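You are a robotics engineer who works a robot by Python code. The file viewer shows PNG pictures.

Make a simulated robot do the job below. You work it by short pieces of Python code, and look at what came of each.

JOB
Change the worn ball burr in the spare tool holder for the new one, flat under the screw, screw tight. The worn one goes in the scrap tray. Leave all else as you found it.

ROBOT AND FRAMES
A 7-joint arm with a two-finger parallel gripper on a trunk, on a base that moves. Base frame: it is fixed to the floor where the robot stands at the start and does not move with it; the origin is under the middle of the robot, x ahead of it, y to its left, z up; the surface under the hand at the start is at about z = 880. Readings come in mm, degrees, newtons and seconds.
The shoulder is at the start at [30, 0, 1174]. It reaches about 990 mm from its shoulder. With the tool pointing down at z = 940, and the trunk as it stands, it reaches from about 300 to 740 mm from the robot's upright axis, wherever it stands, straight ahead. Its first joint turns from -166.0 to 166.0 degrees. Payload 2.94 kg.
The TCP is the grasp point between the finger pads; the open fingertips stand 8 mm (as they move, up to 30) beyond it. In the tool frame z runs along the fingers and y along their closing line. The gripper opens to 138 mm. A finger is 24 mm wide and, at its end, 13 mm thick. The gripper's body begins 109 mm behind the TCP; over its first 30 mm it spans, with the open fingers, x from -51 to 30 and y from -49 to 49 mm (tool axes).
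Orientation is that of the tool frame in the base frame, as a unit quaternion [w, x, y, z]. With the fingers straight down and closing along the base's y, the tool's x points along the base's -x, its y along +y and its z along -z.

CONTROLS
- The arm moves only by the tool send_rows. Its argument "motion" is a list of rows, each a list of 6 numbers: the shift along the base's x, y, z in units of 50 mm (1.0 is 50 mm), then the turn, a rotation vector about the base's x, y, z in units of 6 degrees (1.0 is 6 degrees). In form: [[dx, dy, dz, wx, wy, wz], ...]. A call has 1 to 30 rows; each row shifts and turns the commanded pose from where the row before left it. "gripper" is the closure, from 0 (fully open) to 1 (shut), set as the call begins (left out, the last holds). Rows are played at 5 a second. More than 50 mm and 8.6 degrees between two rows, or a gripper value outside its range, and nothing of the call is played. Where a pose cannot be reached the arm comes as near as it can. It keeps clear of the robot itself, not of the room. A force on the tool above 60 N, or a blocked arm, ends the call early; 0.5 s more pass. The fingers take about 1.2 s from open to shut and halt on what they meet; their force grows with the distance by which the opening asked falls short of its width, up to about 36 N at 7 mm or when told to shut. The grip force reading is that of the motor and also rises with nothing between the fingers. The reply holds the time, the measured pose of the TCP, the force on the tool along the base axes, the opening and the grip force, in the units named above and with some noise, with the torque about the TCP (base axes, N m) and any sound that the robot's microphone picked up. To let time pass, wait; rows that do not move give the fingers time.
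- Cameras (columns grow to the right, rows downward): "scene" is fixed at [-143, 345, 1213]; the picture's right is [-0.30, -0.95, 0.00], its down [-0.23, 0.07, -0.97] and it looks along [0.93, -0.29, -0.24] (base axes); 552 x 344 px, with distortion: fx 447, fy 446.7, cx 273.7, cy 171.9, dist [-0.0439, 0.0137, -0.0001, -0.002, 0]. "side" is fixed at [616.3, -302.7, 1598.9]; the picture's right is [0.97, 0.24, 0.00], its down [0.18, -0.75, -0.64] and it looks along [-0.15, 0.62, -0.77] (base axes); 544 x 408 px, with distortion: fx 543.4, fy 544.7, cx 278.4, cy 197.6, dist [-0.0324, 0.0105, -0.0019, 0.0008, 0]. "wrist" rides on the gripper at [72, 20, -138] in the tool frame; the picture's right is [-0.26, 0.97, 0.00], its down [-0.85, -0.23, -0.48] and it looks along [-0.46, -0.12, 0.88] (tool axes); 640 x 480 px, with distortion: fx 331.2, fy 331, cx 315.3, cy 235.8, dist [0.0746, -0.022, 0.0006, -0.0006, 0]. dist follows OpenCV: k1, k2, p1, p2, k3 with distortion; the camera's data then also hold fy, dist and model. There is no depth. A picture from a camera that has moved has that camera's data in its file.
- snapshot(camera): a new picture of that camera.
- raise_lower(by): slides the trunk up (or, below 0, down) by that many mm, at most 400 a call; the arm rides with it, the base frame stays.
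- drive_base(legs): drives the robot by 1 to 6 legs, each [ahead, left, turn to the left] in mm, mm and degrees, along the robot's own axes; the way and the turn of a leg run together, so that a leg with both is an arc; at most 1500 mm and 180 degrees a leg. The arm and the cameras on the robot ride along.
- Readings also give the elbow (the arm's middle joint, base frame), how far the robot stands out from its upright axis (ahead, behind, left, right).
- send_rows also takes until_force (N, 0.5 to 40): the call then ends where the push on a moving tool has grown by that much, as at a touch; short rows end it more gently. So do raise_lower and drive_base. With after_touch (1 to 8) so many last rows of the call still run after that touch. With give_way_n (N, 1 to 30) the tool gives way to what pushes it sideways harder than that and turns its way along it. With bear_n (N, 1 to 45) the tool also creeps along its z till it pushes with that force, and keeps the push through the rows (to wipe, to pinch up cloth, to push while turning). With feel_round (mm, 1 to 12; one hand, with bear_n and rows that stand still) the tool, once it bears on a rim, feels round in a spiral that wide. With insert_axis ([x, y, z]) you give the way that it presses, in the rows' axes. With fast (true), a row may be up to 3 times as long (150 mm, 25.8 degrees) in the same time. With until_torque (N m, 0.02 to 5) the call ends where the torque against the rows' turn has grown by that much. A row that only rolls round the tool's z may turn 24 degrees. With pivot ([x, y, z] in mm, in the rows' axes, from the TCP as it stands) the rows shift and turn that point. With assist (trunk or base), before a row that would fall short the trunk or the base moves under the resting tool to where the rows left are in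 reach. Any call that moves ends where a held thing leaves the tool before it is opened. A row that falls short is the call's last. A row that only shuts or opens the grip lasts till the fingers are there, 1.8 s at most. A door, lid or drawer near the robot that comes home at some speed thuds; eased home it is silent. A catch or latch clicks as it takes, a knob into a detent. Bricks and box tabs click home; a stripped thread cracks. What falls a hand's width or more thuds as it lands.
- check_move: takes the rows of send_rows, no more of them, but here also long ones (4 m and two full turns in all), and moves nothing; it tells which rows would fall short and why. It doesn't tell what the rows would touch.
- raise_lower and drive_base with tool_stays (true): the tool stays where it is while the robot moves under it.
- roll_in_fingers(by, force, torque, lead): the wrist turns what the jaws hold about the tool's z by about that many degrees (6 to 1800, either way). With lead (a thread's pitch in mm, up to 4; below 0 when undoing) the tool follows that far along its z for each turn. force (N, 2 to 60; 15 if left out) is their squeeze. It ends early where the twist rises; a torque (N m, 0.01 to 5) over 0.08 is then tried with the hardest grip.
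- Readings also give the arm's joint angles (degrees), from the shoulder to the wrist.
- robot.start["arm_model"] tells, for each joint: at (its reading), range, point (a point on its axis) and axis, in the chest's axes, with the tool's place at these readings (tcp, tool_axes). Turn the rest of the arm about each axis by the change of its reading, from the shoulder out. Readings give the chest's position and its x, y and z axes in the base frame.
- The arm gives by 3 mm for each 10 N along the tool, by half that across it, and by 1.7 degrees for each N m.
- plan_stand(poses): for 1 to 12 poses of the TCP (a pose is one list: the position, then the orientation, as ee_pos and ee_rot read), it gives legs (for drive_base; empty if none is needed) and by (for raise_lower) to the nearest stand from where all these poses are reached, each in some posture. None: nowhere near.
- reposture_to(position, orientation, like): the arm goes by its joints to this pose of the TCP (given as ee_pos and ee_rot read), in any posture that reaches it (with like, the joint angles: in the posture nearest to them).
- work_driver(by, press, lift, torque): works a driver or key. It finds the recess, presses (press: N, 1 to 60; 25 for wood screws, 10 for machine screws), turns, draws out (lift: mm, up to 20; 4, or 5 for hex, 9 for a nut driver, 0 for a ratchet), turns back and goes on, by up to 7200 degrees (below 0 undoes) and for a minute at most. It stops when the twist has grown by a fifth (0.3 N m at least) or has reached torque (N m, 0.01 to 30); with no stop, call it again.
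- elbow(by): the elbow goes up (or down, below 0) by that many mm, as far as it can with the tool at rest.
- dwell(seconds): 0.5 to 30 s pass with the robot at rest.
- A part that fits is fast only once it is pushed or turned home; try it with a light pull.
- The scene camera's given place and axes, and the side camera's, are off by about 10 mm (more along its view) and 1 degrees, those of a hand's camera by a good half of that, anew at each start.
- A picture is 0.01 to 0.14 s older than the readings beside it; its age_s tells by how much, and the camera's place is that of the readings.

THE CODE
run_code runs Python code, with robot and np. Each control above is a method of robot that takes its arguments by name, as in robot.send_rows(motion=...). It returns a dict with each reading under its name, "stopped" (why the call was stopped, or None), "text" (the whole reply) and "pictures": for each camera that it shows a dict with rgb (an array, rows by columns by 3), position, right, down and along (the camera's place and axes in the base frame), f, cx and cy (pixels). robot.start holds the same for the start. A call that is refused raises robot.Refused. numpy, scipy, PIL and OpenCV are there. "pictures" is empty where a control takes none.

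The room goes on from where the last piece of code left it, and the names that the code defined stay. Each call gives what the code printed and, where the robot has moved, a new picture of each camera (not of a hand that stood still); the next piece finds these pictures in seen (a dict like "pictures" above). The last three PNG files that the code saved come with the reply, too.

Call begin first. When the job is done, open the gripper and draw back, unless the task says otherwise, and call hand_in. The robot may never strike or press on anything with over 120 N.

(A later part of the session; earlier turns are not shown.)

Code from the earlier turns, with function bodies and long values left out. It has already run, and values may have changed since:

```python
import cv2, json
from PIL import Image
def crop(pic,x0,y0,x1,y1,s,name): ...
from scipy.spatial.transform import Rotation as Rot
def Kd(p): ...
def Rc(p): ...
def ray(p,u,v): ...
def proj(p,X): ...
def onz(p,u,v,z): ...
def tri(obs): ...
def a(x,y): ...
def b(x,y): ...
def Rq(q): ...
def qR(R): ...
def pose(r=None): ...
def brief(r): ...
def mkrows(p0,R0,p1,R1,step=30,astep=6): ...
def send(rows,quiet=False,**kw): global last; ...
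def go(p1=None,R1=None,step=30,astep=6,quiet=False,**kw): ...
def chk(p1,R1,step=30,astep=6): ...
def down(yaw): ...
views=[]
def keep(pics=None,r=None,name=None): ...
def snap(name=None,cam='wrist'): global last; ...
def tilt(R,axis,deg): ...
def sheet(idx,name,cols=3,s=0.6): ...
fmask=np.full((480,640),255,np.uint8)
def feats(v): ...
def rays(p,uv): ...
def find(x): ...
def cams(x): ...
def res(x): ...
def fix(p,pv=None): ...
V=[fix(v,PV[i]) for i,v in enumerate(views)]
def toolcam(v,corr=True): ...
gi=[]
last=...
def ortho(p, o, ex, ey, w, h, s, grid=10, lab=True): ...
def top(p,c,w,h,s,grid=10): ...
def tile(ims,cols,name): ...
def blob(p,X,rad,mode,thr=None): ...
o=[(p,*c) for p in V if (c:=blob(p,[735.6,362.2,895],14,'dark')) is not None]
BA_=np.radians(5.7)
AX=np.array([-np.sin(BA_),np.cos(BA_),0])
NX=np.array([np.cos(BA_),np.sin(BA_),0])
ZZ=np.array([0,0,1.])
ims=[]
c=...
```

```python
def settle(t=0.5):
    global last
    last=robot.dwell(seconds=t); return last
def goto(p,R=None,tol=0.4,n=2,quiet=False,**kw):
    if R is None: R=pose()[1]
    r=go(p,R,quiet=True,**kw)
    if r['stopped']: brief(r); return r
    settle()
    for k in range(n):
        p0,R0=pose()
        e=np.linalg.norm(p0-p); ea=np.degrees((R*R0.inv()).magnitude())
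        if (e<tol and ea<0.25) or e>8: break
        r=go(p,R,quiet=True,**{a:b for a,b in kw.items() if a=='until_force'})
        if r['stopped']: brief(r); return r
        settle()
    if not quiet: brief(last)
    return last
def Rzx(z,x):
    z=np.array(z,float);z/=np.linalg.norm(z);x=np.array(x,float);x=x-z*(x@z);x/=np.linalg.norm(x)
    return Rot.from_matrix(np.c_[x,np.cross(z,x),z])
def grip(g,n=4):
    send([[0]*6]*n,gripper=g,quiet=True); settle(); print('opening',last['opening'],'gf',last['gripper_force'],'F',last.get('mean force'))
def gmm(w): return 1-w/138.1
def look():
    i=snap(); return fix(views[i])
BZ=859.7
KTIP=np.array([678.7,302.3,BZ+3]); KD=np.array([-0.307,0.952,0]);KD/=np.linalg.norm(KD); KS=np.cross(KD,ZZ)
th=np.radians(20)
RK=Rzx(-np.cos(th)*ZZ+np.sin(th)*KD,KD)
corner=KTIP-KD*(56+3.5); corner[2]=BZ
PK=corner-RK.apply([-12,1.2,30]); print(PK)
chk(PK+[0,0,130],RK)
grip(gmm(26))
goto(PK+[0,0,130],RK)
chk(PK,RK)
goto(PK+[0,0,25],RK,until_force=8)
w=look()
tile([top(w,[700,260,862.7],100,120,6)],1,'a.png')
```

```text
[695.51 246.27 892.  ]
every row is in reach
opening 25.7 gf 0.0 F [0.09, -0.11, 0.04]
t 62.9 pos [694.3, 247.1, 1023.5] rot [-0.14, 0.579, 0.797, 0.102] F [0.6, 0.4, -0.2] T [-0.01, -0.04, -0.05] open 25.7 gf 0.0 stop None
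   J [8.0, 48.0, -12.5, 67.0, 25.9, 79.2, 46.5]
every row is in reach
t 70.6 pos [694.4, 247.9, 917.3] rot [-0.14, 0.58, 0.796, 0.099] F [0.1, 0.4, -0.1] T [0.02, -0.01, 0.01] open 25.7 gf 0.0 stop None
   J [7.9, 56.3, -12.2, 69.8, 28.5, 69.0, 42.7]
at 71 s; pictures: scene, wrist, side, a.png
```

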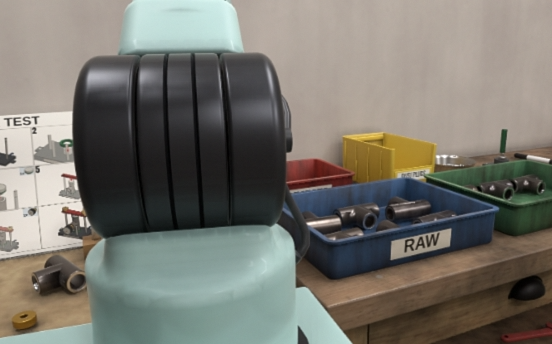

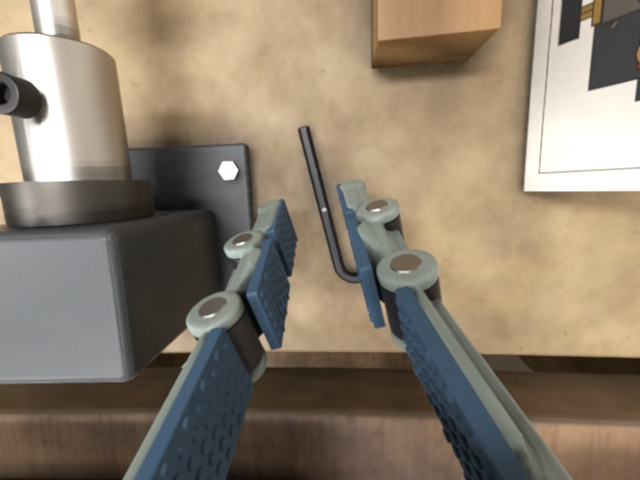

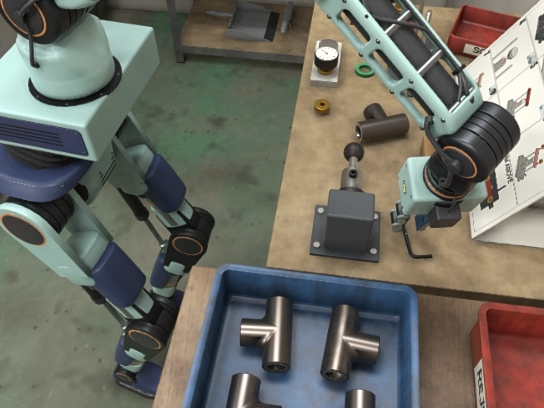

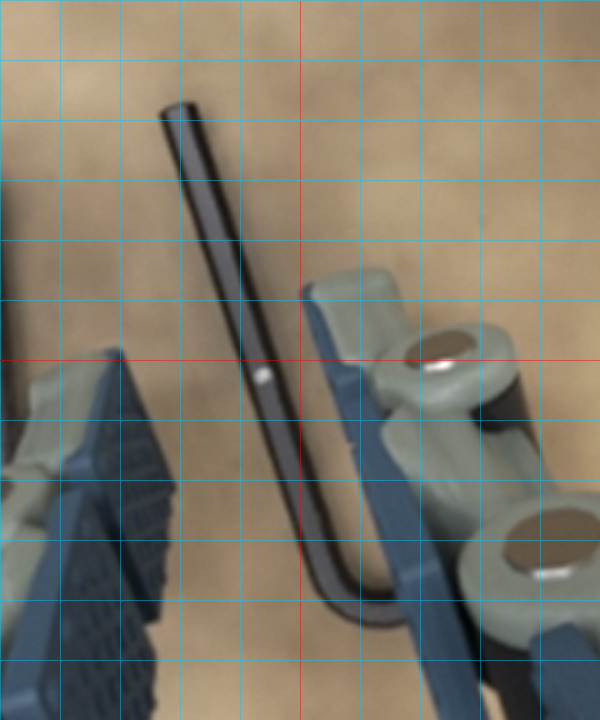

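```python
def rel(d,step=30,quiet=False,w=(0,0,0),astep=6,**kw):
    d=np.array(d,float);w=np.array(w,float);n=max(1,int(np.ceil(max(np.linalg.norm(d)/step,np.linalg.norm(w)/astep))))
    return send([list(map(float,np.r_[d/n/50,w/n/6]))]*n,quiet=quiet,**kw)
def st(t=0.5):
    settle(t); print('  at',last['ee_pos'],last['ee_rot'],'Fm',last.get('mean force'),'T',last['ft_torque'],'op',last['opening'],last['gripper_force'])
rel([0.5,0,-19],step=4,until_force=4); st()
rel([0,0,-10],step=0.7,until_force=2.5); st()
```

```text
t 71.9 pos [697.2, 250.6, 899.2] rot [-0.14, 0.58, 0.796, 0.1] F [-1.1, -0.6, 0.5] T [-0.01, 0.0, 0.01] open 25.7 gf 0.1 stop None
   J [8.0, 58.3, -11.8, 69.2, 28.8, 67.6, 42.4]
  at [696.9, 250.4, 899.2] [-0.14, 0.58, 0.796, 0.099] Fm [0.14, 0.0, -0.32] T [-0.01, -0.01, -0.01] op 25.7 0.0
t 75.5 pos [696.9, 248.6, 891.0] rot [-0.139, 0.58, 0.796, 0.1] F [-0.6, 0.1, 0.6] T [-0.02, -0.04, -0.01] open 25.7 gf 0.0 stop stopped in row 12: the force on the tool changed by as much as was asked; the commanded pose now lies on the row's line, as far along as the tool got
   J [8.1, 58.9, -11.7, 69.2, 28.9, 67.0, 42.2]
  at [696.9, 248.6, 891.0] [-0.139, 0.58, 0.796, 0.1] Fm [0.4, -0.17, 0.73] T [0.03, -0.04, 0.0] op 25.7 0.0
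at 76 s; pictures: scene, wrist, side
```

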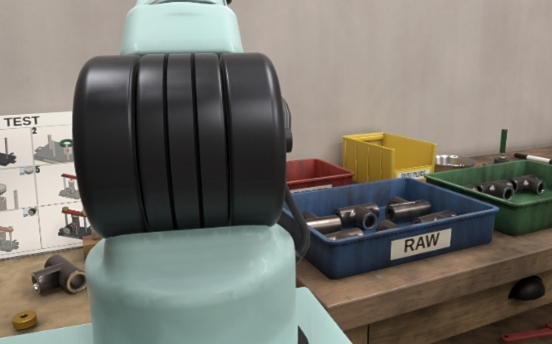

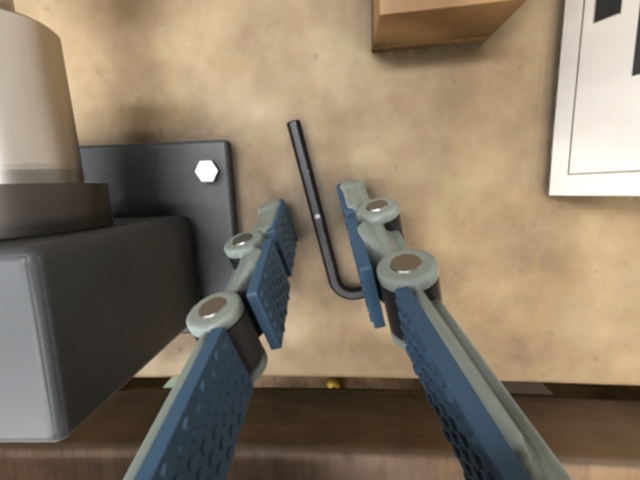

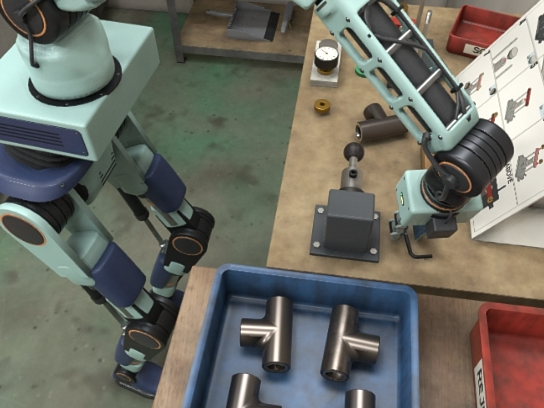

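```python
rel(-KS*1.0+[0,0,0.3],quiet=True); st()
grip(gmm(12),3)
grip(gmm(2.5),5); st()
w0=look()
rel([0,0,15],step=3); st()
w=look()
Image.fromarray(np.hstack([cv2.resize(q['rgb'][90:340,220:420],None,fx=3.5,fy=3.5,interpolation=cv2.INTER_CUBIC) for q in (w0,w)])).save('a.png')
```

```text
at [695.0, 248.9, 891.8] [-0.14, 0.58, 0.796, 0.099] Fm [0.01, -0.52, 0.18] T [-0.02, -0.02, 0.0] op 25.7 0.0
opening 11.8 gf 0.0 F [0.53, -0.07, -0.16]
opening 0.1 gf 29.6 F [-0.84, -0.36, 5.4]
  at [695.4, 249.0, 894.3] [-0.139, 0.58, 0.796, 0.1] Fm [-0.17, -0.57, 5.48] T [-0.04, 0.04, 0.0] op 0.1 30.2
t 82.4 pos [697.1, 248.9, 897.7] rot [-0.14, 0.58, 0.796, 0.099] F [0.5, 0.5, 1.1] T [0.01, 0.01, 0.01] open 0.1 gf 28.6 stop stopped in row 4: the held thing left the tool; the commanded pose is now the measured one
   J [8.1, 58.4, -11.8, 69.1, 28.8, 67.6, 42.4]
  at [697.1, 248.9, 897.7] [-0.14, 0.58, 0.796, 0.099] Fm [-0.02, -0.38, -0.04] T [-0.02, 0.0, 0.01] op 0.1 28.8
at 83 s; pictures: scene, wrist, side, a.png
```

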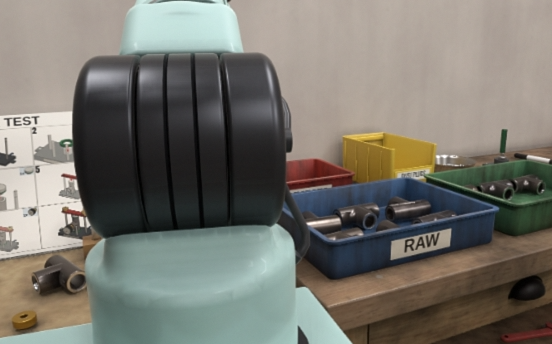

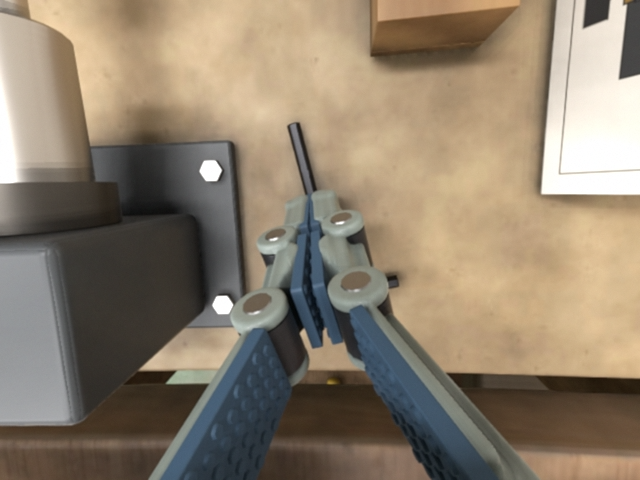

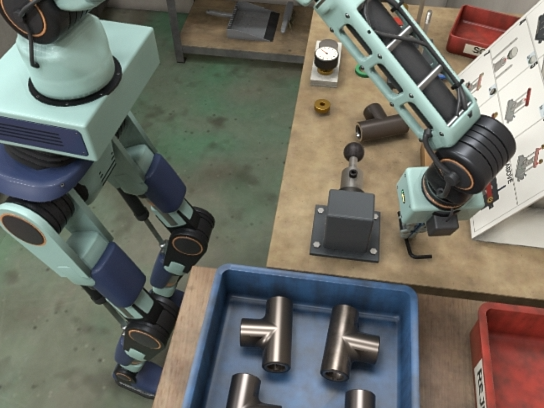

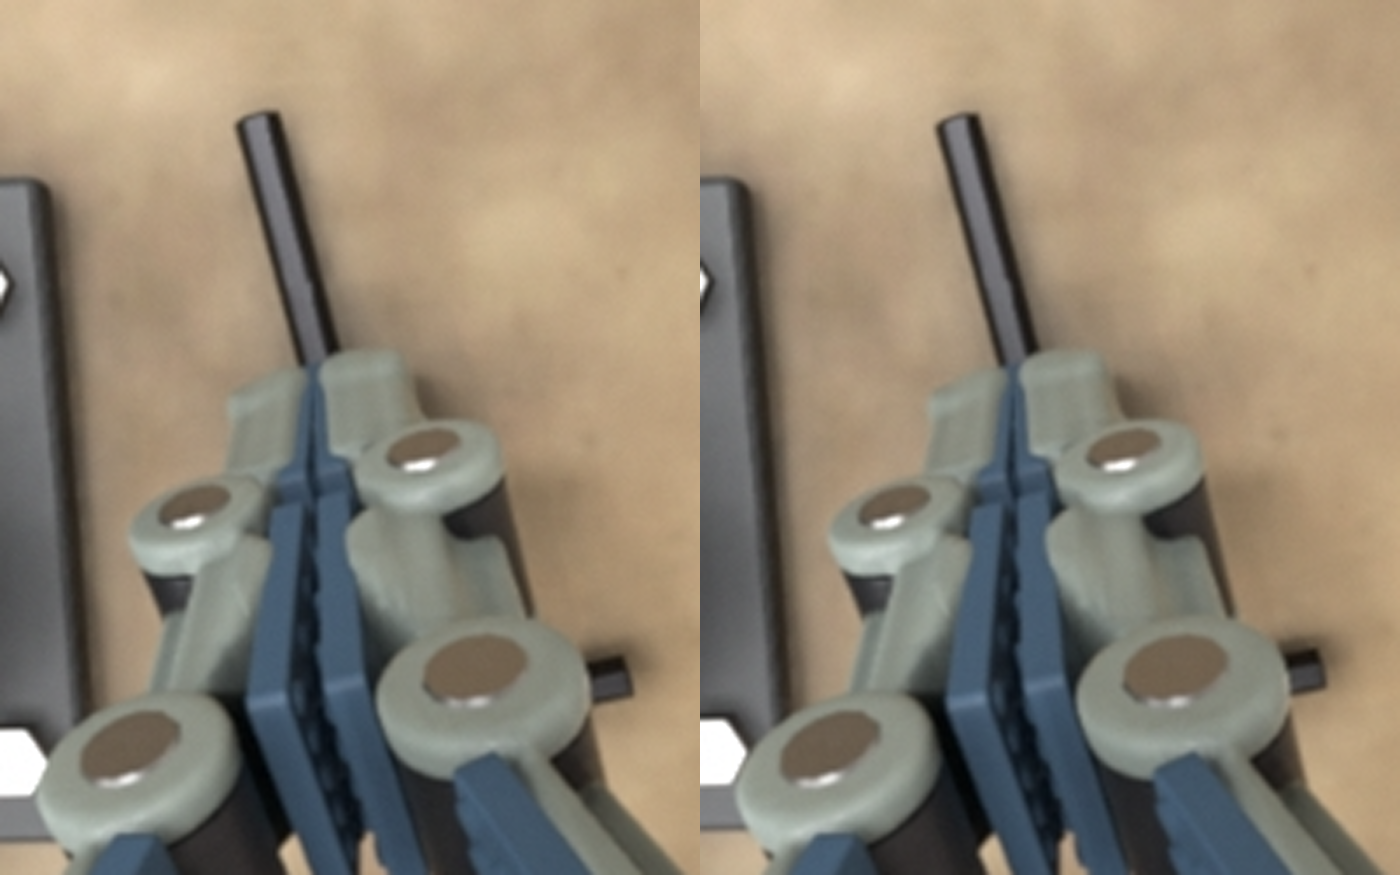

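```python
rel([0,0,12],quiet=True); grip(gmm(20))
th=np.radians(10)
RK=Rzx(-np.cos(th)*ZZ+np.sin(th)*KD,KD)
corner=KTIP-KD*(56+8); corner[2]=BZ
PK=corner-RK.apply([-12,1.2,30]); print(PK)
go(PK+[0,0,14],RK); st()
w=look()
rel([0,0,-9],step=3,until_force=4); st()
w1=look()
tile([top(q,[700,260,862.7],100,120,6) for q in (w,w1)],2,'a.png')
```

```text
opening 20.0 gf 0.1 F [0.45, 0.03, 0.06]
[695.17 247.31 891.33]
t 86.0 pos [694.5, 248.0, 906.5] rot [-0.072, 0.588, 0.804, 0.053] F [-0.1, -0.5, 0.3] T [0.05, -0.01, -0.02] open 20.0 gf 0.0 stop None
   J [1.8, 53.0, -15.5, 77.0, 25.1, 58.9, 46.0]
  at [694.8, 249.0, 906.6] [-0.071, 0.588, 0.804, 0.051] Fm [0.36, 0.0, 0.01] T [0.01, 0.01, 0.02] op 20.0 0.2
t 87.5 pos [696.3, 248.6, 897.1] rot [-0.072, 0.588, 0.804, 0.05] F [1.0, 0.6, -0.7] T [-0.03, 0.01, 0.02] open 20.0 gf 0.1 stop None
   J [1.7, 54.0, -15.4, 76.9, 25.1, 58.1, 45.9]
  at [696.3, 248.6, 897.4] [-0.072, 0.588, 0.804, 0.05] Fm [-0.06, 0.35, -0.09] T [0.01, 0.02, -0.01] op 20.0 0.1
at 88 s; pictures: scene, wrist, side, a.png
```

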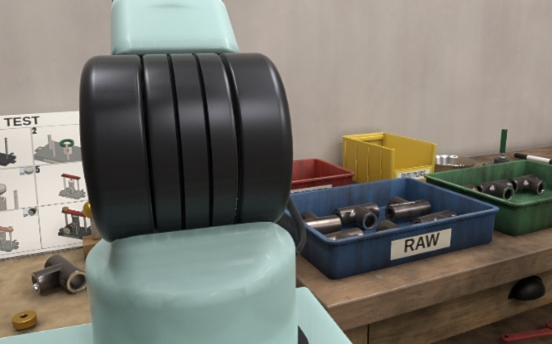

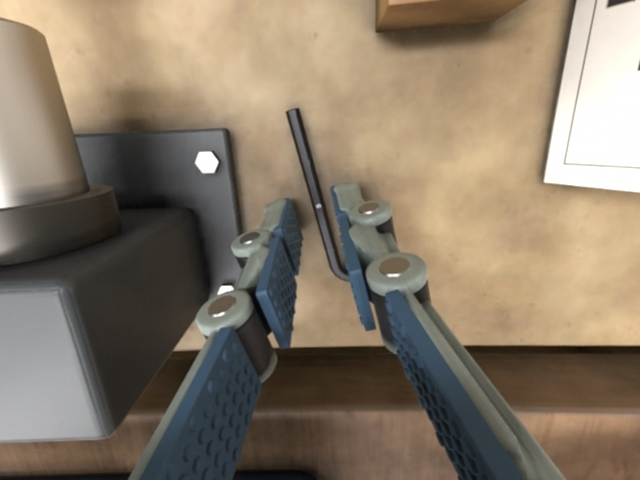

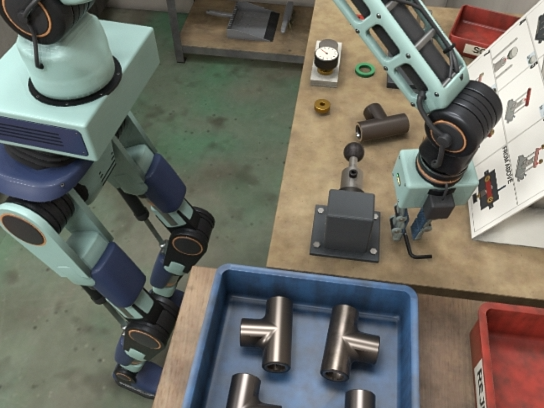

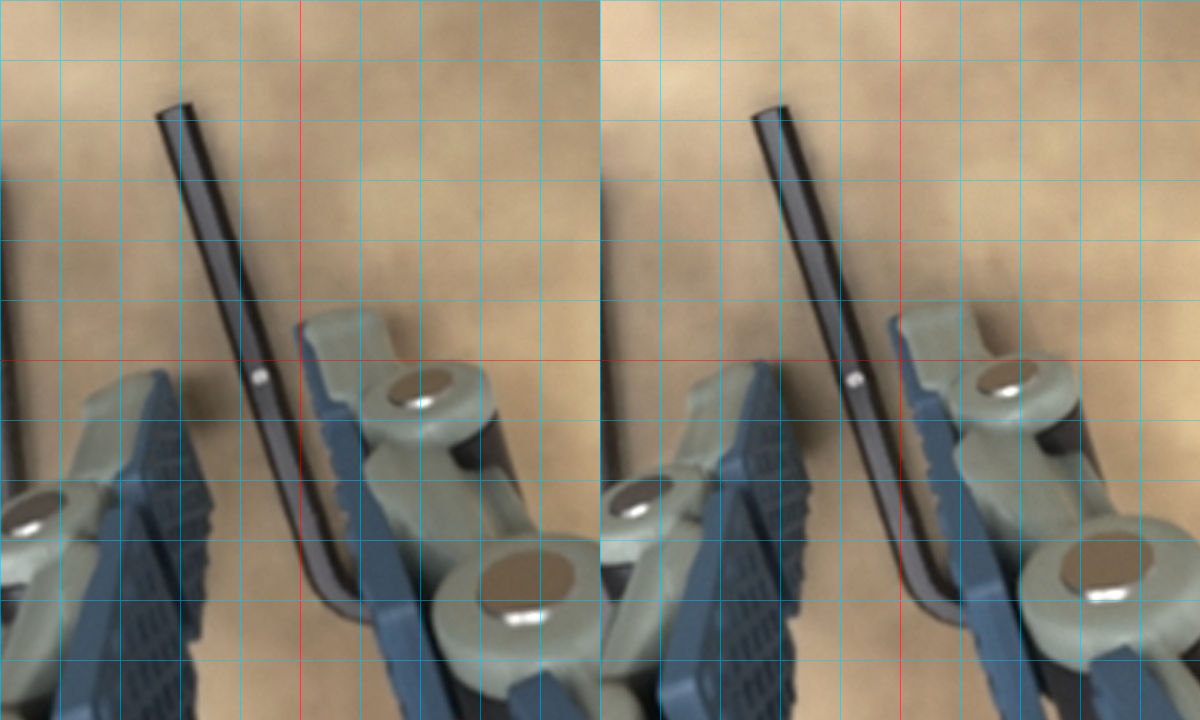

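```python
rel([0,0,-11],step=0.8,until_force=5); st()
if last['mean force'][2]<3:
    rel([0,0,-(4-last['mean force'][2])*0.3],quiet=True); st()
grip(gmm(11),3); st()
grip(gmm(3),5); st()
w0=look()
Image.fromarray(cv2.resize(w0['rgb'][90:340,220:420],None,fx=3.5,fy=3.5,interpolation=cv2.INTER_CUBIC)).save('a.png')
```

```text
t 91.0 pos [695.0, 247.6, 889.6] rot [-0.071, 0.588, 0.804, 0.051] F [-0.8, 0.6, 0.5] T [0.01, 0.02, -0.01] open 20.0 gf 0.0 stop stopped in row 12: the force on the tool changed by as much as was asked; the commanded pose now lies on the row's line, as far along as the tool got
   J [1.9, 54.6, -15.2, 76.9, 25.3, 57.4, 45.8]
  at [692.7, 249.6, 890.7] [-0.071, 0.588, 0.804, 0.051] Fm [-0.16, -0.08, 0.53] T [0.0, -0.03, 0.01] op 20.0 0.0
  at [692.7, 249.5, 890.7] [-0.071, 0.588, 0.804, 0.051] Fm [-0.34, 0.08, -0.31] T [-0.02, 0.02, -0.01] op 20.0 0.1
opening 11.1 gf 0.1 F [-0.19, -0.13, 0.4]
  at [693.8, 249.5, 890.5] [-0.071, 0.588, 0.804, 0.051] Fm [-0.17, -0.11, 0.55] T [-0.01, -0.03, -0.01] op 11.1 0.1
opening 6.8 gf 27.1 F [-0.09, 0.01, 2.37]
  at [693.6, 249.3, 891.1] [-0.071, 0.588, 0.804, 0.051] Fm [0.01, -0.28, 2.42] T [-0.01, 0.03, 0.03] op 6.8 26.9
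at 97 s; pictures: scene, wrist, side, a.png
```

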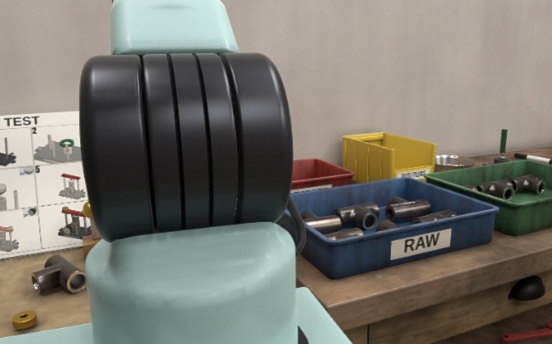

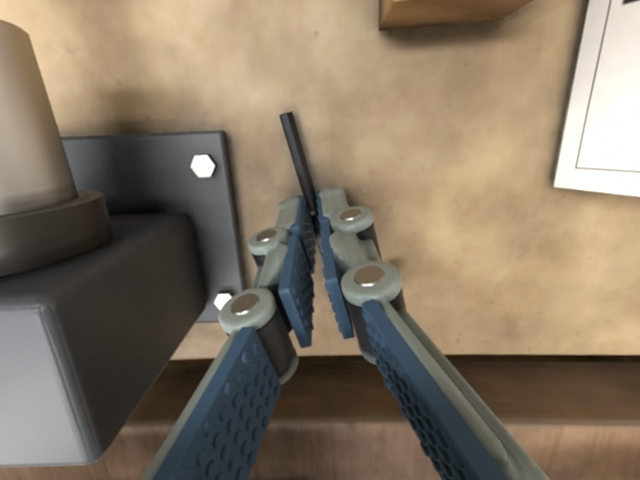

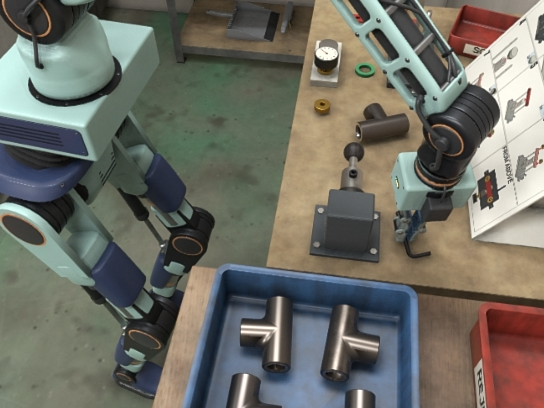

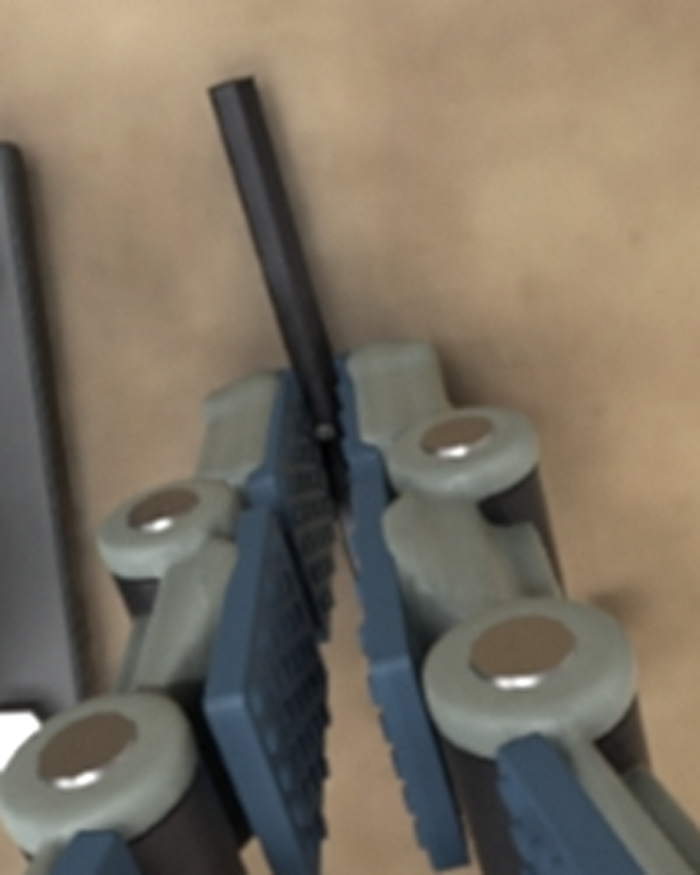

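```python
rel([0,0,10],step=2); st()
w=look()
rel([0,0,30],step=5); st()
w1=look()
Image.fromarray(np.hstack([cv2.resize(q['rgb'][90:340,220:420],None,fx=3.5,fy=3.5,interpolation=cv2.INTER_CUBIC) for q in (w,w1)])).save('a.png')
crop(snap(cam='side'),360,170,480,290,7,'b.png')
```

```text
t 97.9 pos [694.1, 248.2, 900.2] rot [-0.071, 0.588, 0.804, 0.051] F [-1.2, -0.3, -0.9] T [-0.01, -0.02, 0.01] open 6.8 gf 26.9 stop None
   J [1.8, 53.5, -15.4, 77.2, 25.0, 58.2, 45.9]
  at [694.2, 248.0, 900.4] [-0.071, 0.588, 0.804, 0.051] Fm [0.16, 0.07, -0.37] T [0.02, 0.04, 0.05] op 6.8 27.1
t 100.1 pos [694.1, 248.2, 930.1] rot [-0.071, 0.588, 0.804, 0.051] F [1.2, -0.6, -0.1] T [-0.02, 0.02, 0.02] open 6.8 gf 27.0 stop None
   J [1.4, 50.7, -16.0, 77.0, 24.2, 61.0, 46.9]
  at [694.1, 248.1, 929.9] [-0.071, 0.588, 0.804, 0.051] Fm [-0.1, -0.2, -0.22] T [0.02, 0.03, -0.02] op 6.8 26.5
at 101 s; pictures: scene, wrist, side, a.png, b.png
```

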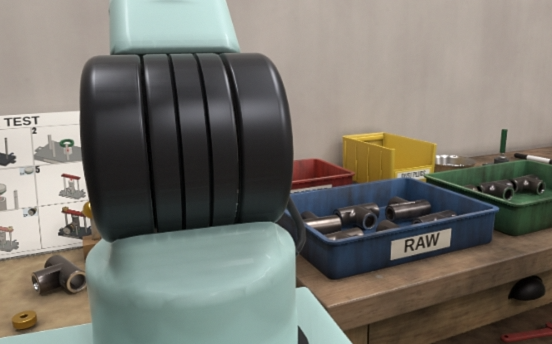

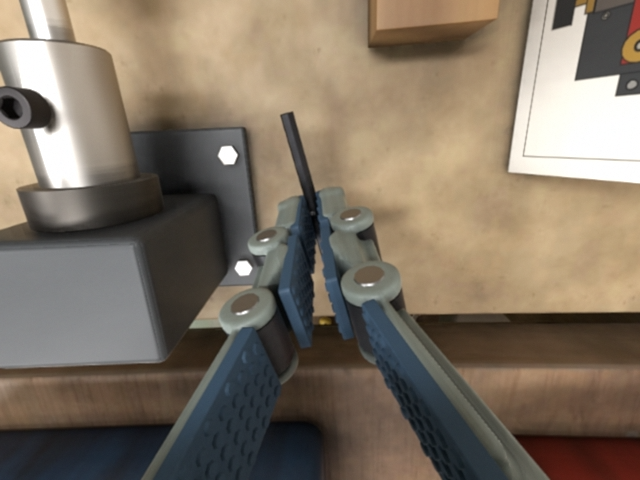

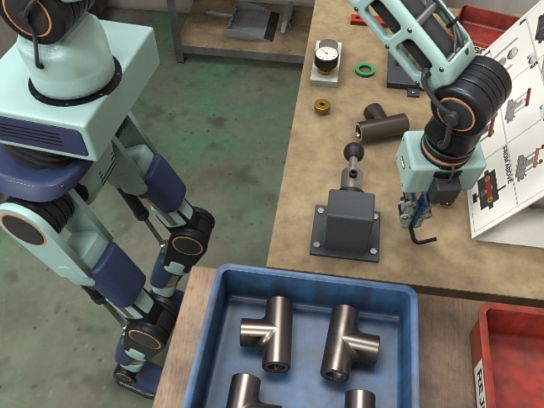

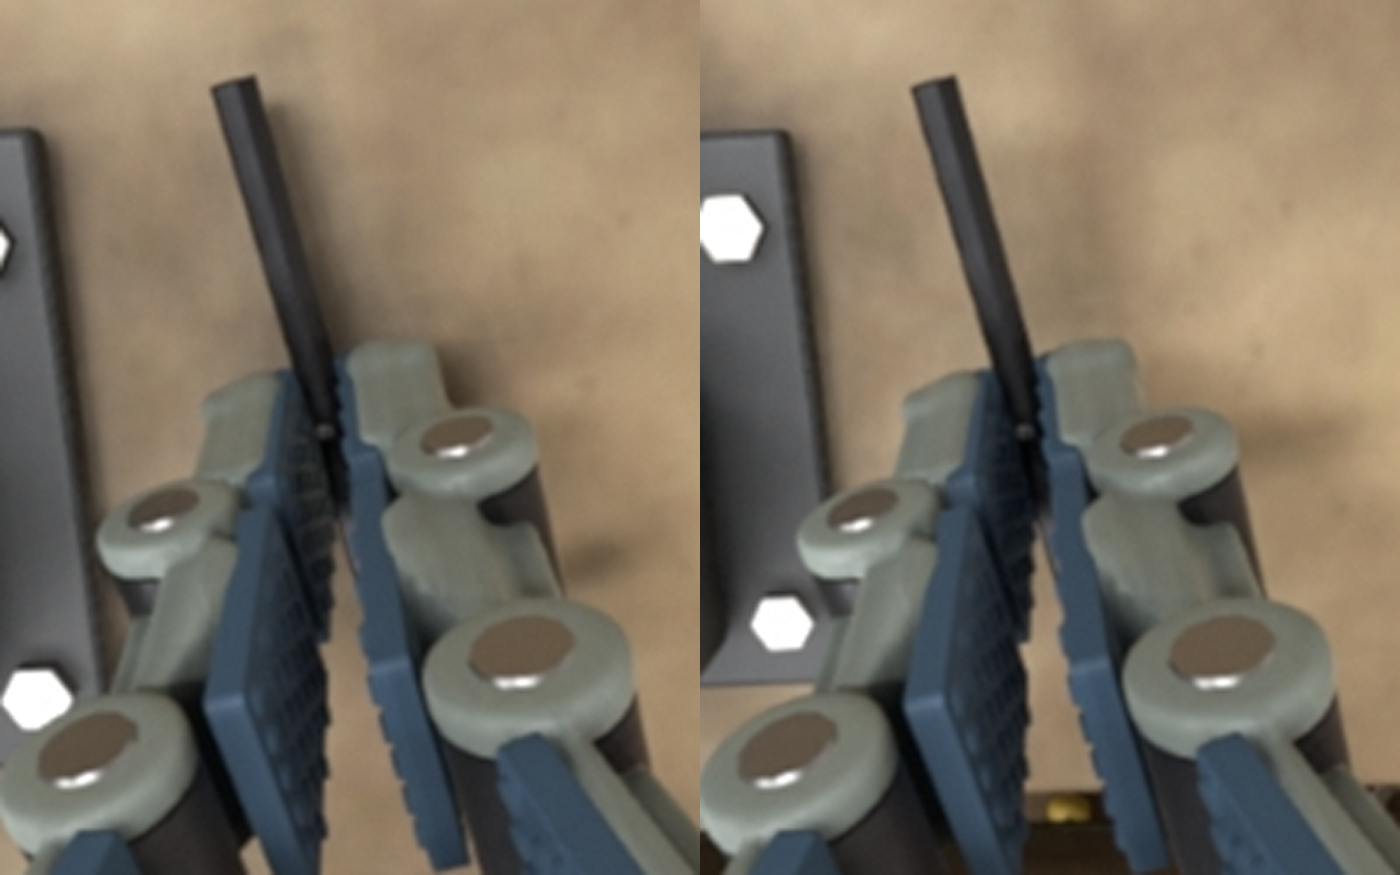

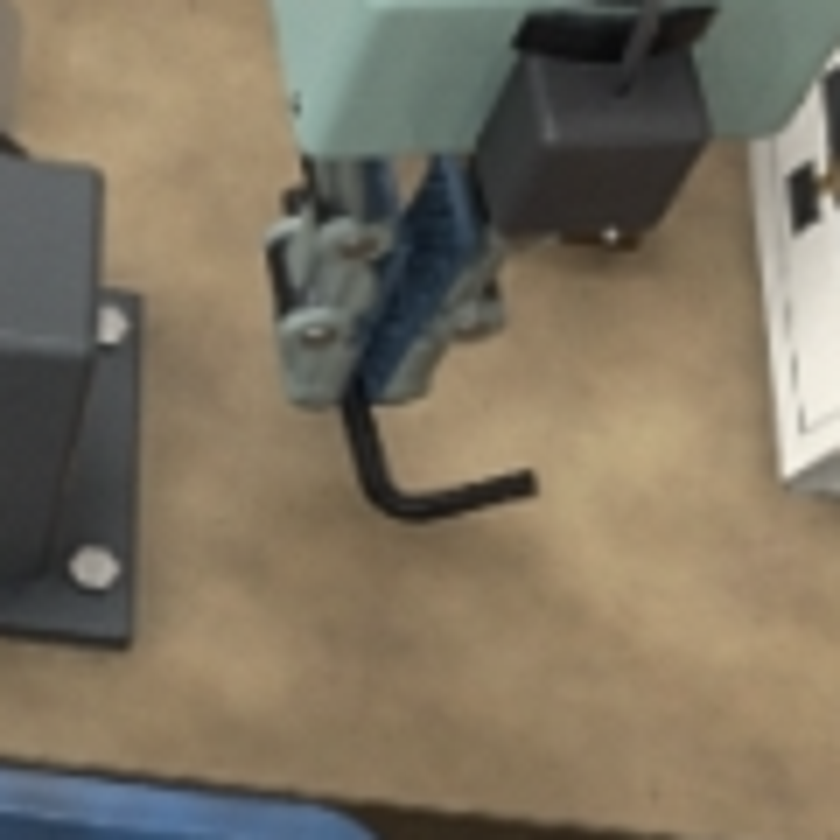

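```python
Rg=Rq(w0['ee_rot']);pg=w0['ee_pos']
tipw=onz(w0,220+233/3.5-0.36,90+86/3.5-0.36,BZ+3); print(tipw)
KT_t=Rg.inv().apply(tipw-pg); KD_t=Rg.inv().apply(KD); print(KT_t,KD_t)
HOLE=np.array([735.35,361.2,894.8])
az=np.radians(-18);h=np.array([np.cos(az),np.sin(az),0]);lam=np.radians(12);e=lam+np.radians(10)
RH=Rzx(np.cos(e)*h-np.sin(e)*ZZ,-ZZ); kd=RH.apply(KD_t); print(kd)
def tcp_for(tip,R,t): return np.array(tip)-R.apply(t)
PH=tcp_for(HOLE+kd*(-20)-h*1.5,RH,KT_t); print(PH)
rel([-20,30,100],step=20)
p0,R0=pose()
rows=mkrows(p0,R0,[660,340,1060],down(-18))+mkrows(np.array([660,340,1060.]),down(-18),PH+[0,0,60],RH)+mkrows(PH+[0,0,60],RH,PH+kd*40,RH)
print(len(rows)); print(robot.check_move(motion=rows)['text'])
```

```text
[676.73 299.54 862.7 ]
[47.23 -0.8  37.2 ] [ 0.98 -0.    0.17]
[-0.2   0.06 -0.98]
[722.17 366.41 972.09]
t 102.2 pos [674.7, 276.9, 1028.8] rot [-0.071, 0.588, 0.804, 0.051] F [-0.4, 0.7, -0.5] T [0.02, 0.01, 0.0] open 6.8 gf 27.1 stop None
   J [-2.7, 39.2, -17.6, 80.5, 21.3, 68.2, 51.6]
26
every row is in reach
at 102 s; pictures: scene, wrist, side
```

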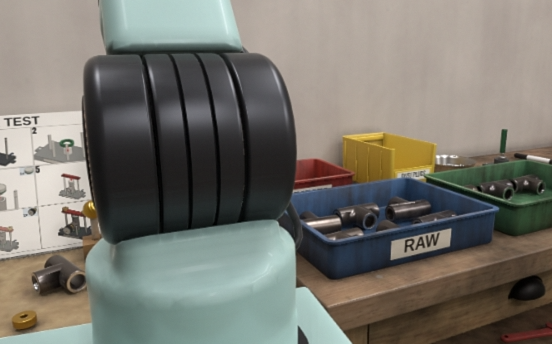

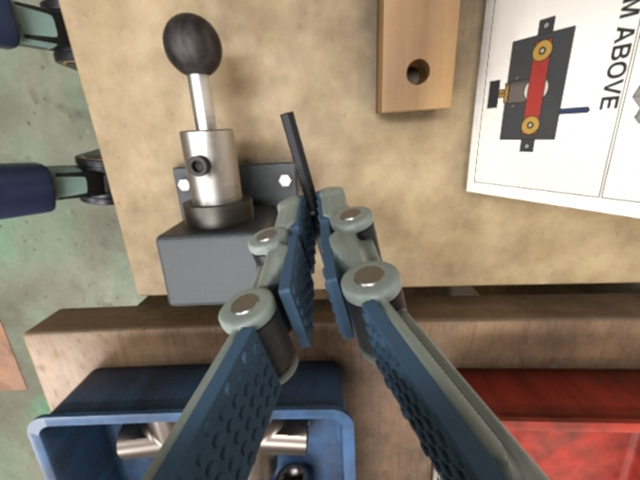

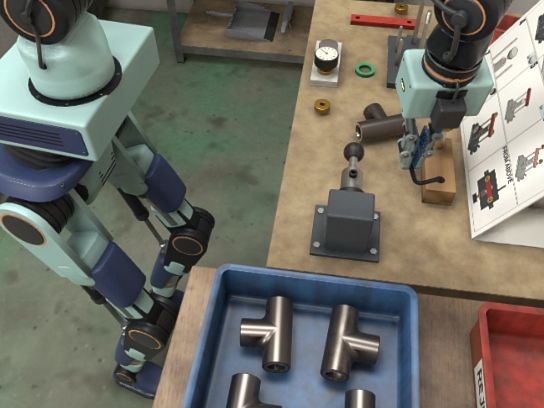

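```python
PH=tcp_for(HOLE+kd*(-20)+h*1.8,RH,KT_t)
go([660,340,1060],down(-18),astep=5)
go(PH+[0,0,55],RH,astep=4); st()
print(last['text'])
```

```text
t 105.0 pos [659.9, 340.8, 1061.8] rot [0.001, 0.156, 0.988, 0.0] F [-0.5, 0.0, -0.4] T [0.0, -0.01, -0.01] open 6.8 gf 26.7 stop None
   J [-8.9, 30.6, -9.1, 87.4, 5.2, 62.3, 16.7]
t 108.9 pos [724.9, 365.8, 1028.5] rot [0.55, 0.128, 0.821, -0.084] F [0.7, 0.1, -0.4] T [-0.03, 0.0, 0.04] open 6.8 gf 27.1 stop None
   J [-74.5, 67.9, -69.3, 125.6, 1.1, -25.4, 69.3]
  at [724.6, 365.2, 1027.0] [0.551, 0.126, 0.82, -0.086] Fm [0.23, 0.15, -0.1] T [0.04, 0.05, 0.03] op 6.8 26.7
time: 109.4
ee_pos: [724.6, 365.2, 1027.0]
ee_rot: [0.551, 0.126, 0.82, -0.086]
wrist_force: [0.0, 0.8, -0.9]
mean force: [0.23, 0.15, -0.1]
ft_torque: [0.04, 0.05, 0.03]
opening: 6.8
gripper_force: 26.7
joint angles: [-74.7, 68.6, -69.4, 125.6, 1.6, -25.5, 69.3]
elbow: [240.5, 637.2, 1293.5]
trunk travel left (down, up): [-394.0, 60.0]
robot x, y, heading: [92.6, 314.1, 0.2]
stands out: [666.0, 283.0, 395.0, 283.0]
chest position: [92.9, 318.7, 1173.2]
chest axes: [[1.0, 0.0015, 0.0], [-0.0015, 1.0, 0.0001], [0.0, -0.0001, 1.0]]
at 109 s; pictures: scene, wrist, side
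```

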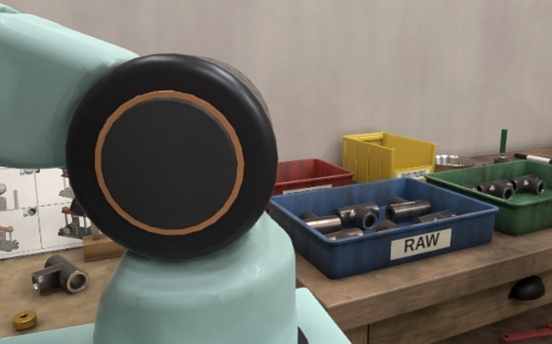

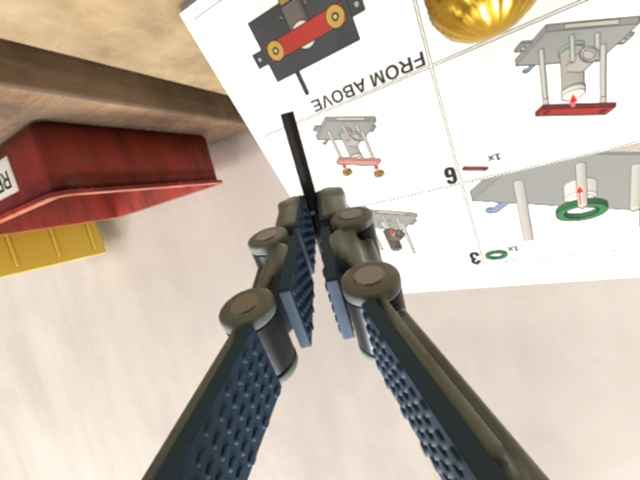

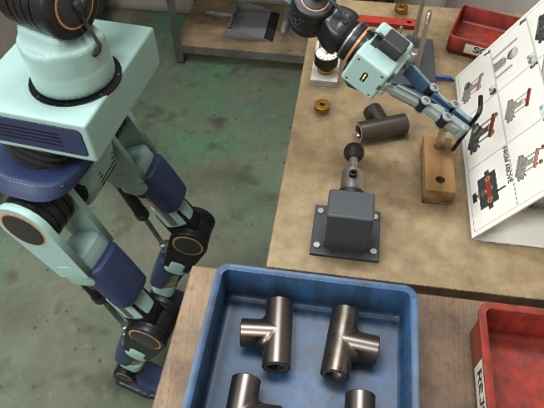

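```python
go(PH+kd*12,RH,step=10,until_force=4); st()
w=look(); p0,R0=pose(); tip=p0+R0.apply(KT_t); print('tip',tip,'rel hole',tip-HOLE)
im=cv2.resize(w['rgb'][0:220,180:420],None,fx=4,fy=4,interpolation=cv2.INTER_CUBIC)
for X in (tip,HOLE):
    u=(proj(w,X)[0]-[180,0]+0.5)*4; cv2.circle(im,(int(u[0]),int(u[1])),3,(255,0,0),-1)
Image.fromarray(im).save('a.png')
crop(snap(cam='side'),380,110,500,230,7,'b.png'); print(last['elbow'])
```

```text
t 112.4 pos [723.9, 366.7, 960.7] rot [0.552, 0.13, 0.819, -0.09] F [-0.3, -0.2, -0.1] T [0.01, 0.0, 0.04] open 6.8 gf 26.6 stop None
   J [-73.5, 78.2, -63.9, 123.1, 10.3, -27.4, 70.9]
  at [723.8, 366.5, 960.9] [0.55, 0.13, 0.82, -0.089] Fm [-0.03, 0.11, 0.24] T [0.01, -0.01, 0.0] op 6.8 27.0
tip [739.2  360.44 903.1 ] rel hole [ 3.85 -0.76  8.3 ]
[254.4, 651.2, 1232.5]
at 113 s; pictures: scene, wrist, side, a.png, b.png
```

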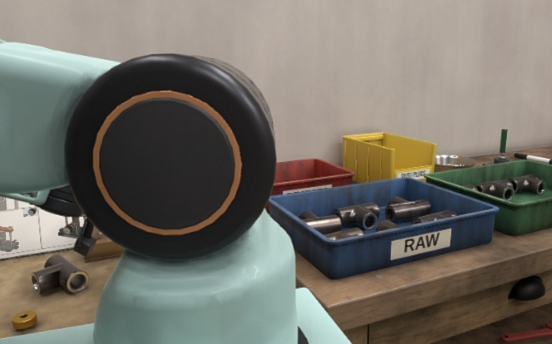

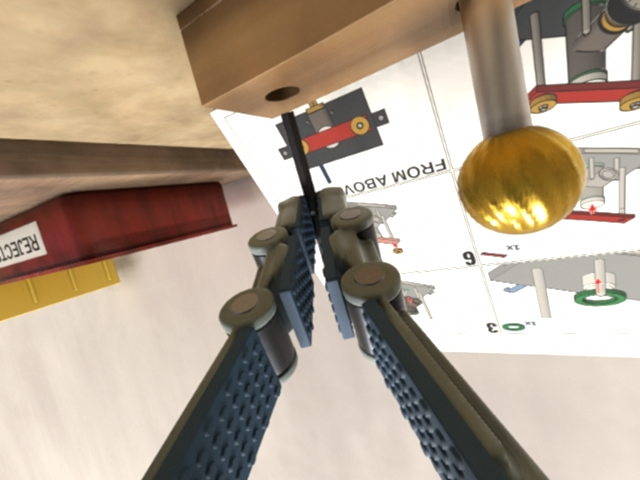

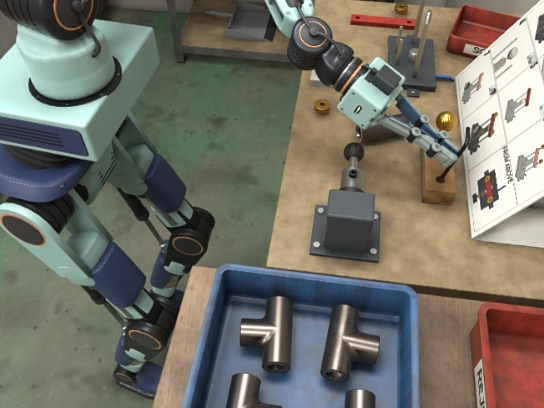

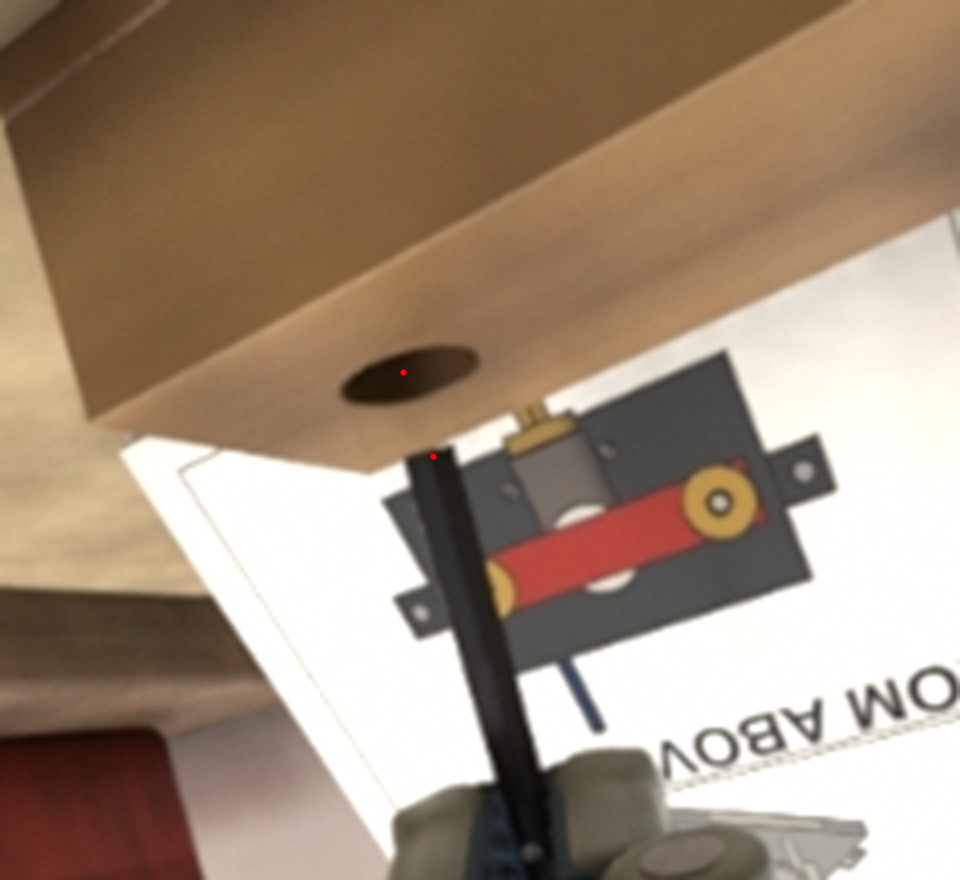

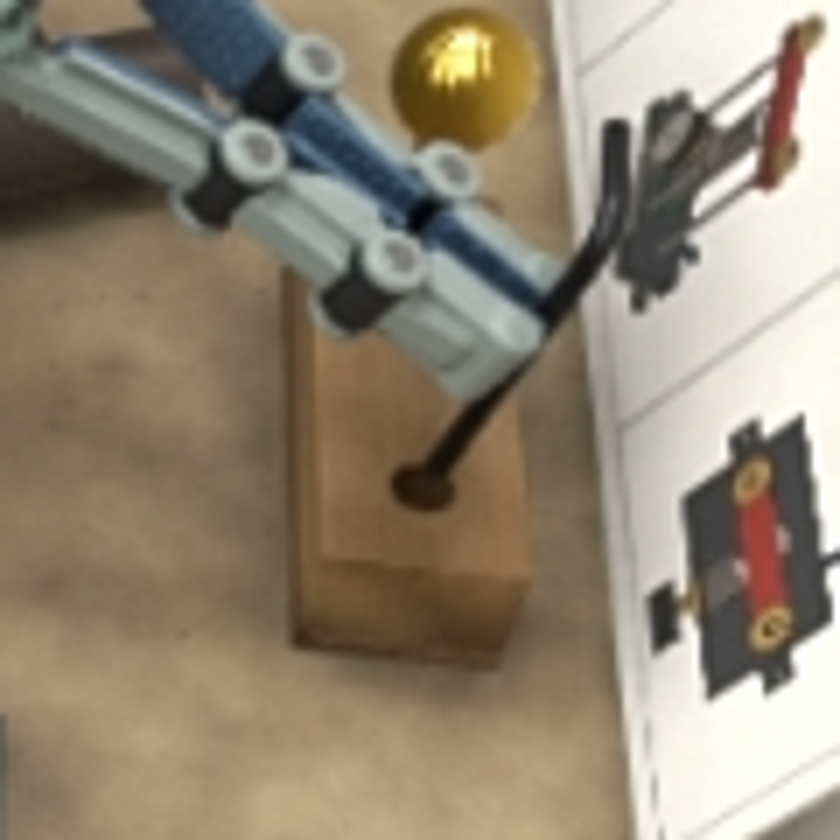

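```python
rel(kd*12-h*0.7,step=2,until_force=2.5); st()
p0,R0=pose(); print('rel hole',p0+R0.apply(KT_t)-HOLE)
if not last['stopped']:
    rel(kd*17,step=2,until_force=2.5); st()
p0,R0=pose(); print('rel hole',p0+R0.apply(KT_t)-HOLE)
crop(snap(cam='side'),340,90,500,230,6,'b.png')
```

```text
t 114.7 pos [720.5, 367.3, 950.2] rot [0.551, 0.13, 0.819, -0.09] F [0.2, -0.8, -0.7] T [-0.01, -0.02, 0.0] open 6.8 gf 26.9 stop None
   J [-73.9, 80.0, -62.9, 122.8, 12.1, -27.5, 71.1]
  at [720.6, 367.1, 950.1] [0.55, 0.13, 0.82, -0.09] Fm [-0.29, 0.1, -0.07] T [-0.01, -0.02, -0.01] op 6.8 26.8
rel hole [ 0.63 -0.27 -2.5 ]
t 117.3 pos [717.8, 367.1, 932.9] rot [0.55, 0.13, 0.82, -0.09] F [-0.2, 0.1, 0.6] T [-0.02, -0.02, 0.02] open 6.8 gf 26.9 stop None
   J [-74.3, 83.2, -62.1, 122.2, 13.2, -27.8, 73.2]
  at [717.7, 367.0, 933.0] [0.55, 0.13, 0.82, -0.09] Fm [-0.23, 0.28, -0.25] T [-0.01, 0.06, -0.01] op 6.8 27.2
rel hole [ -2.27  -0.37 -19.6 ]
at 118 s; pictures: scene, wrist, side, b.png
```

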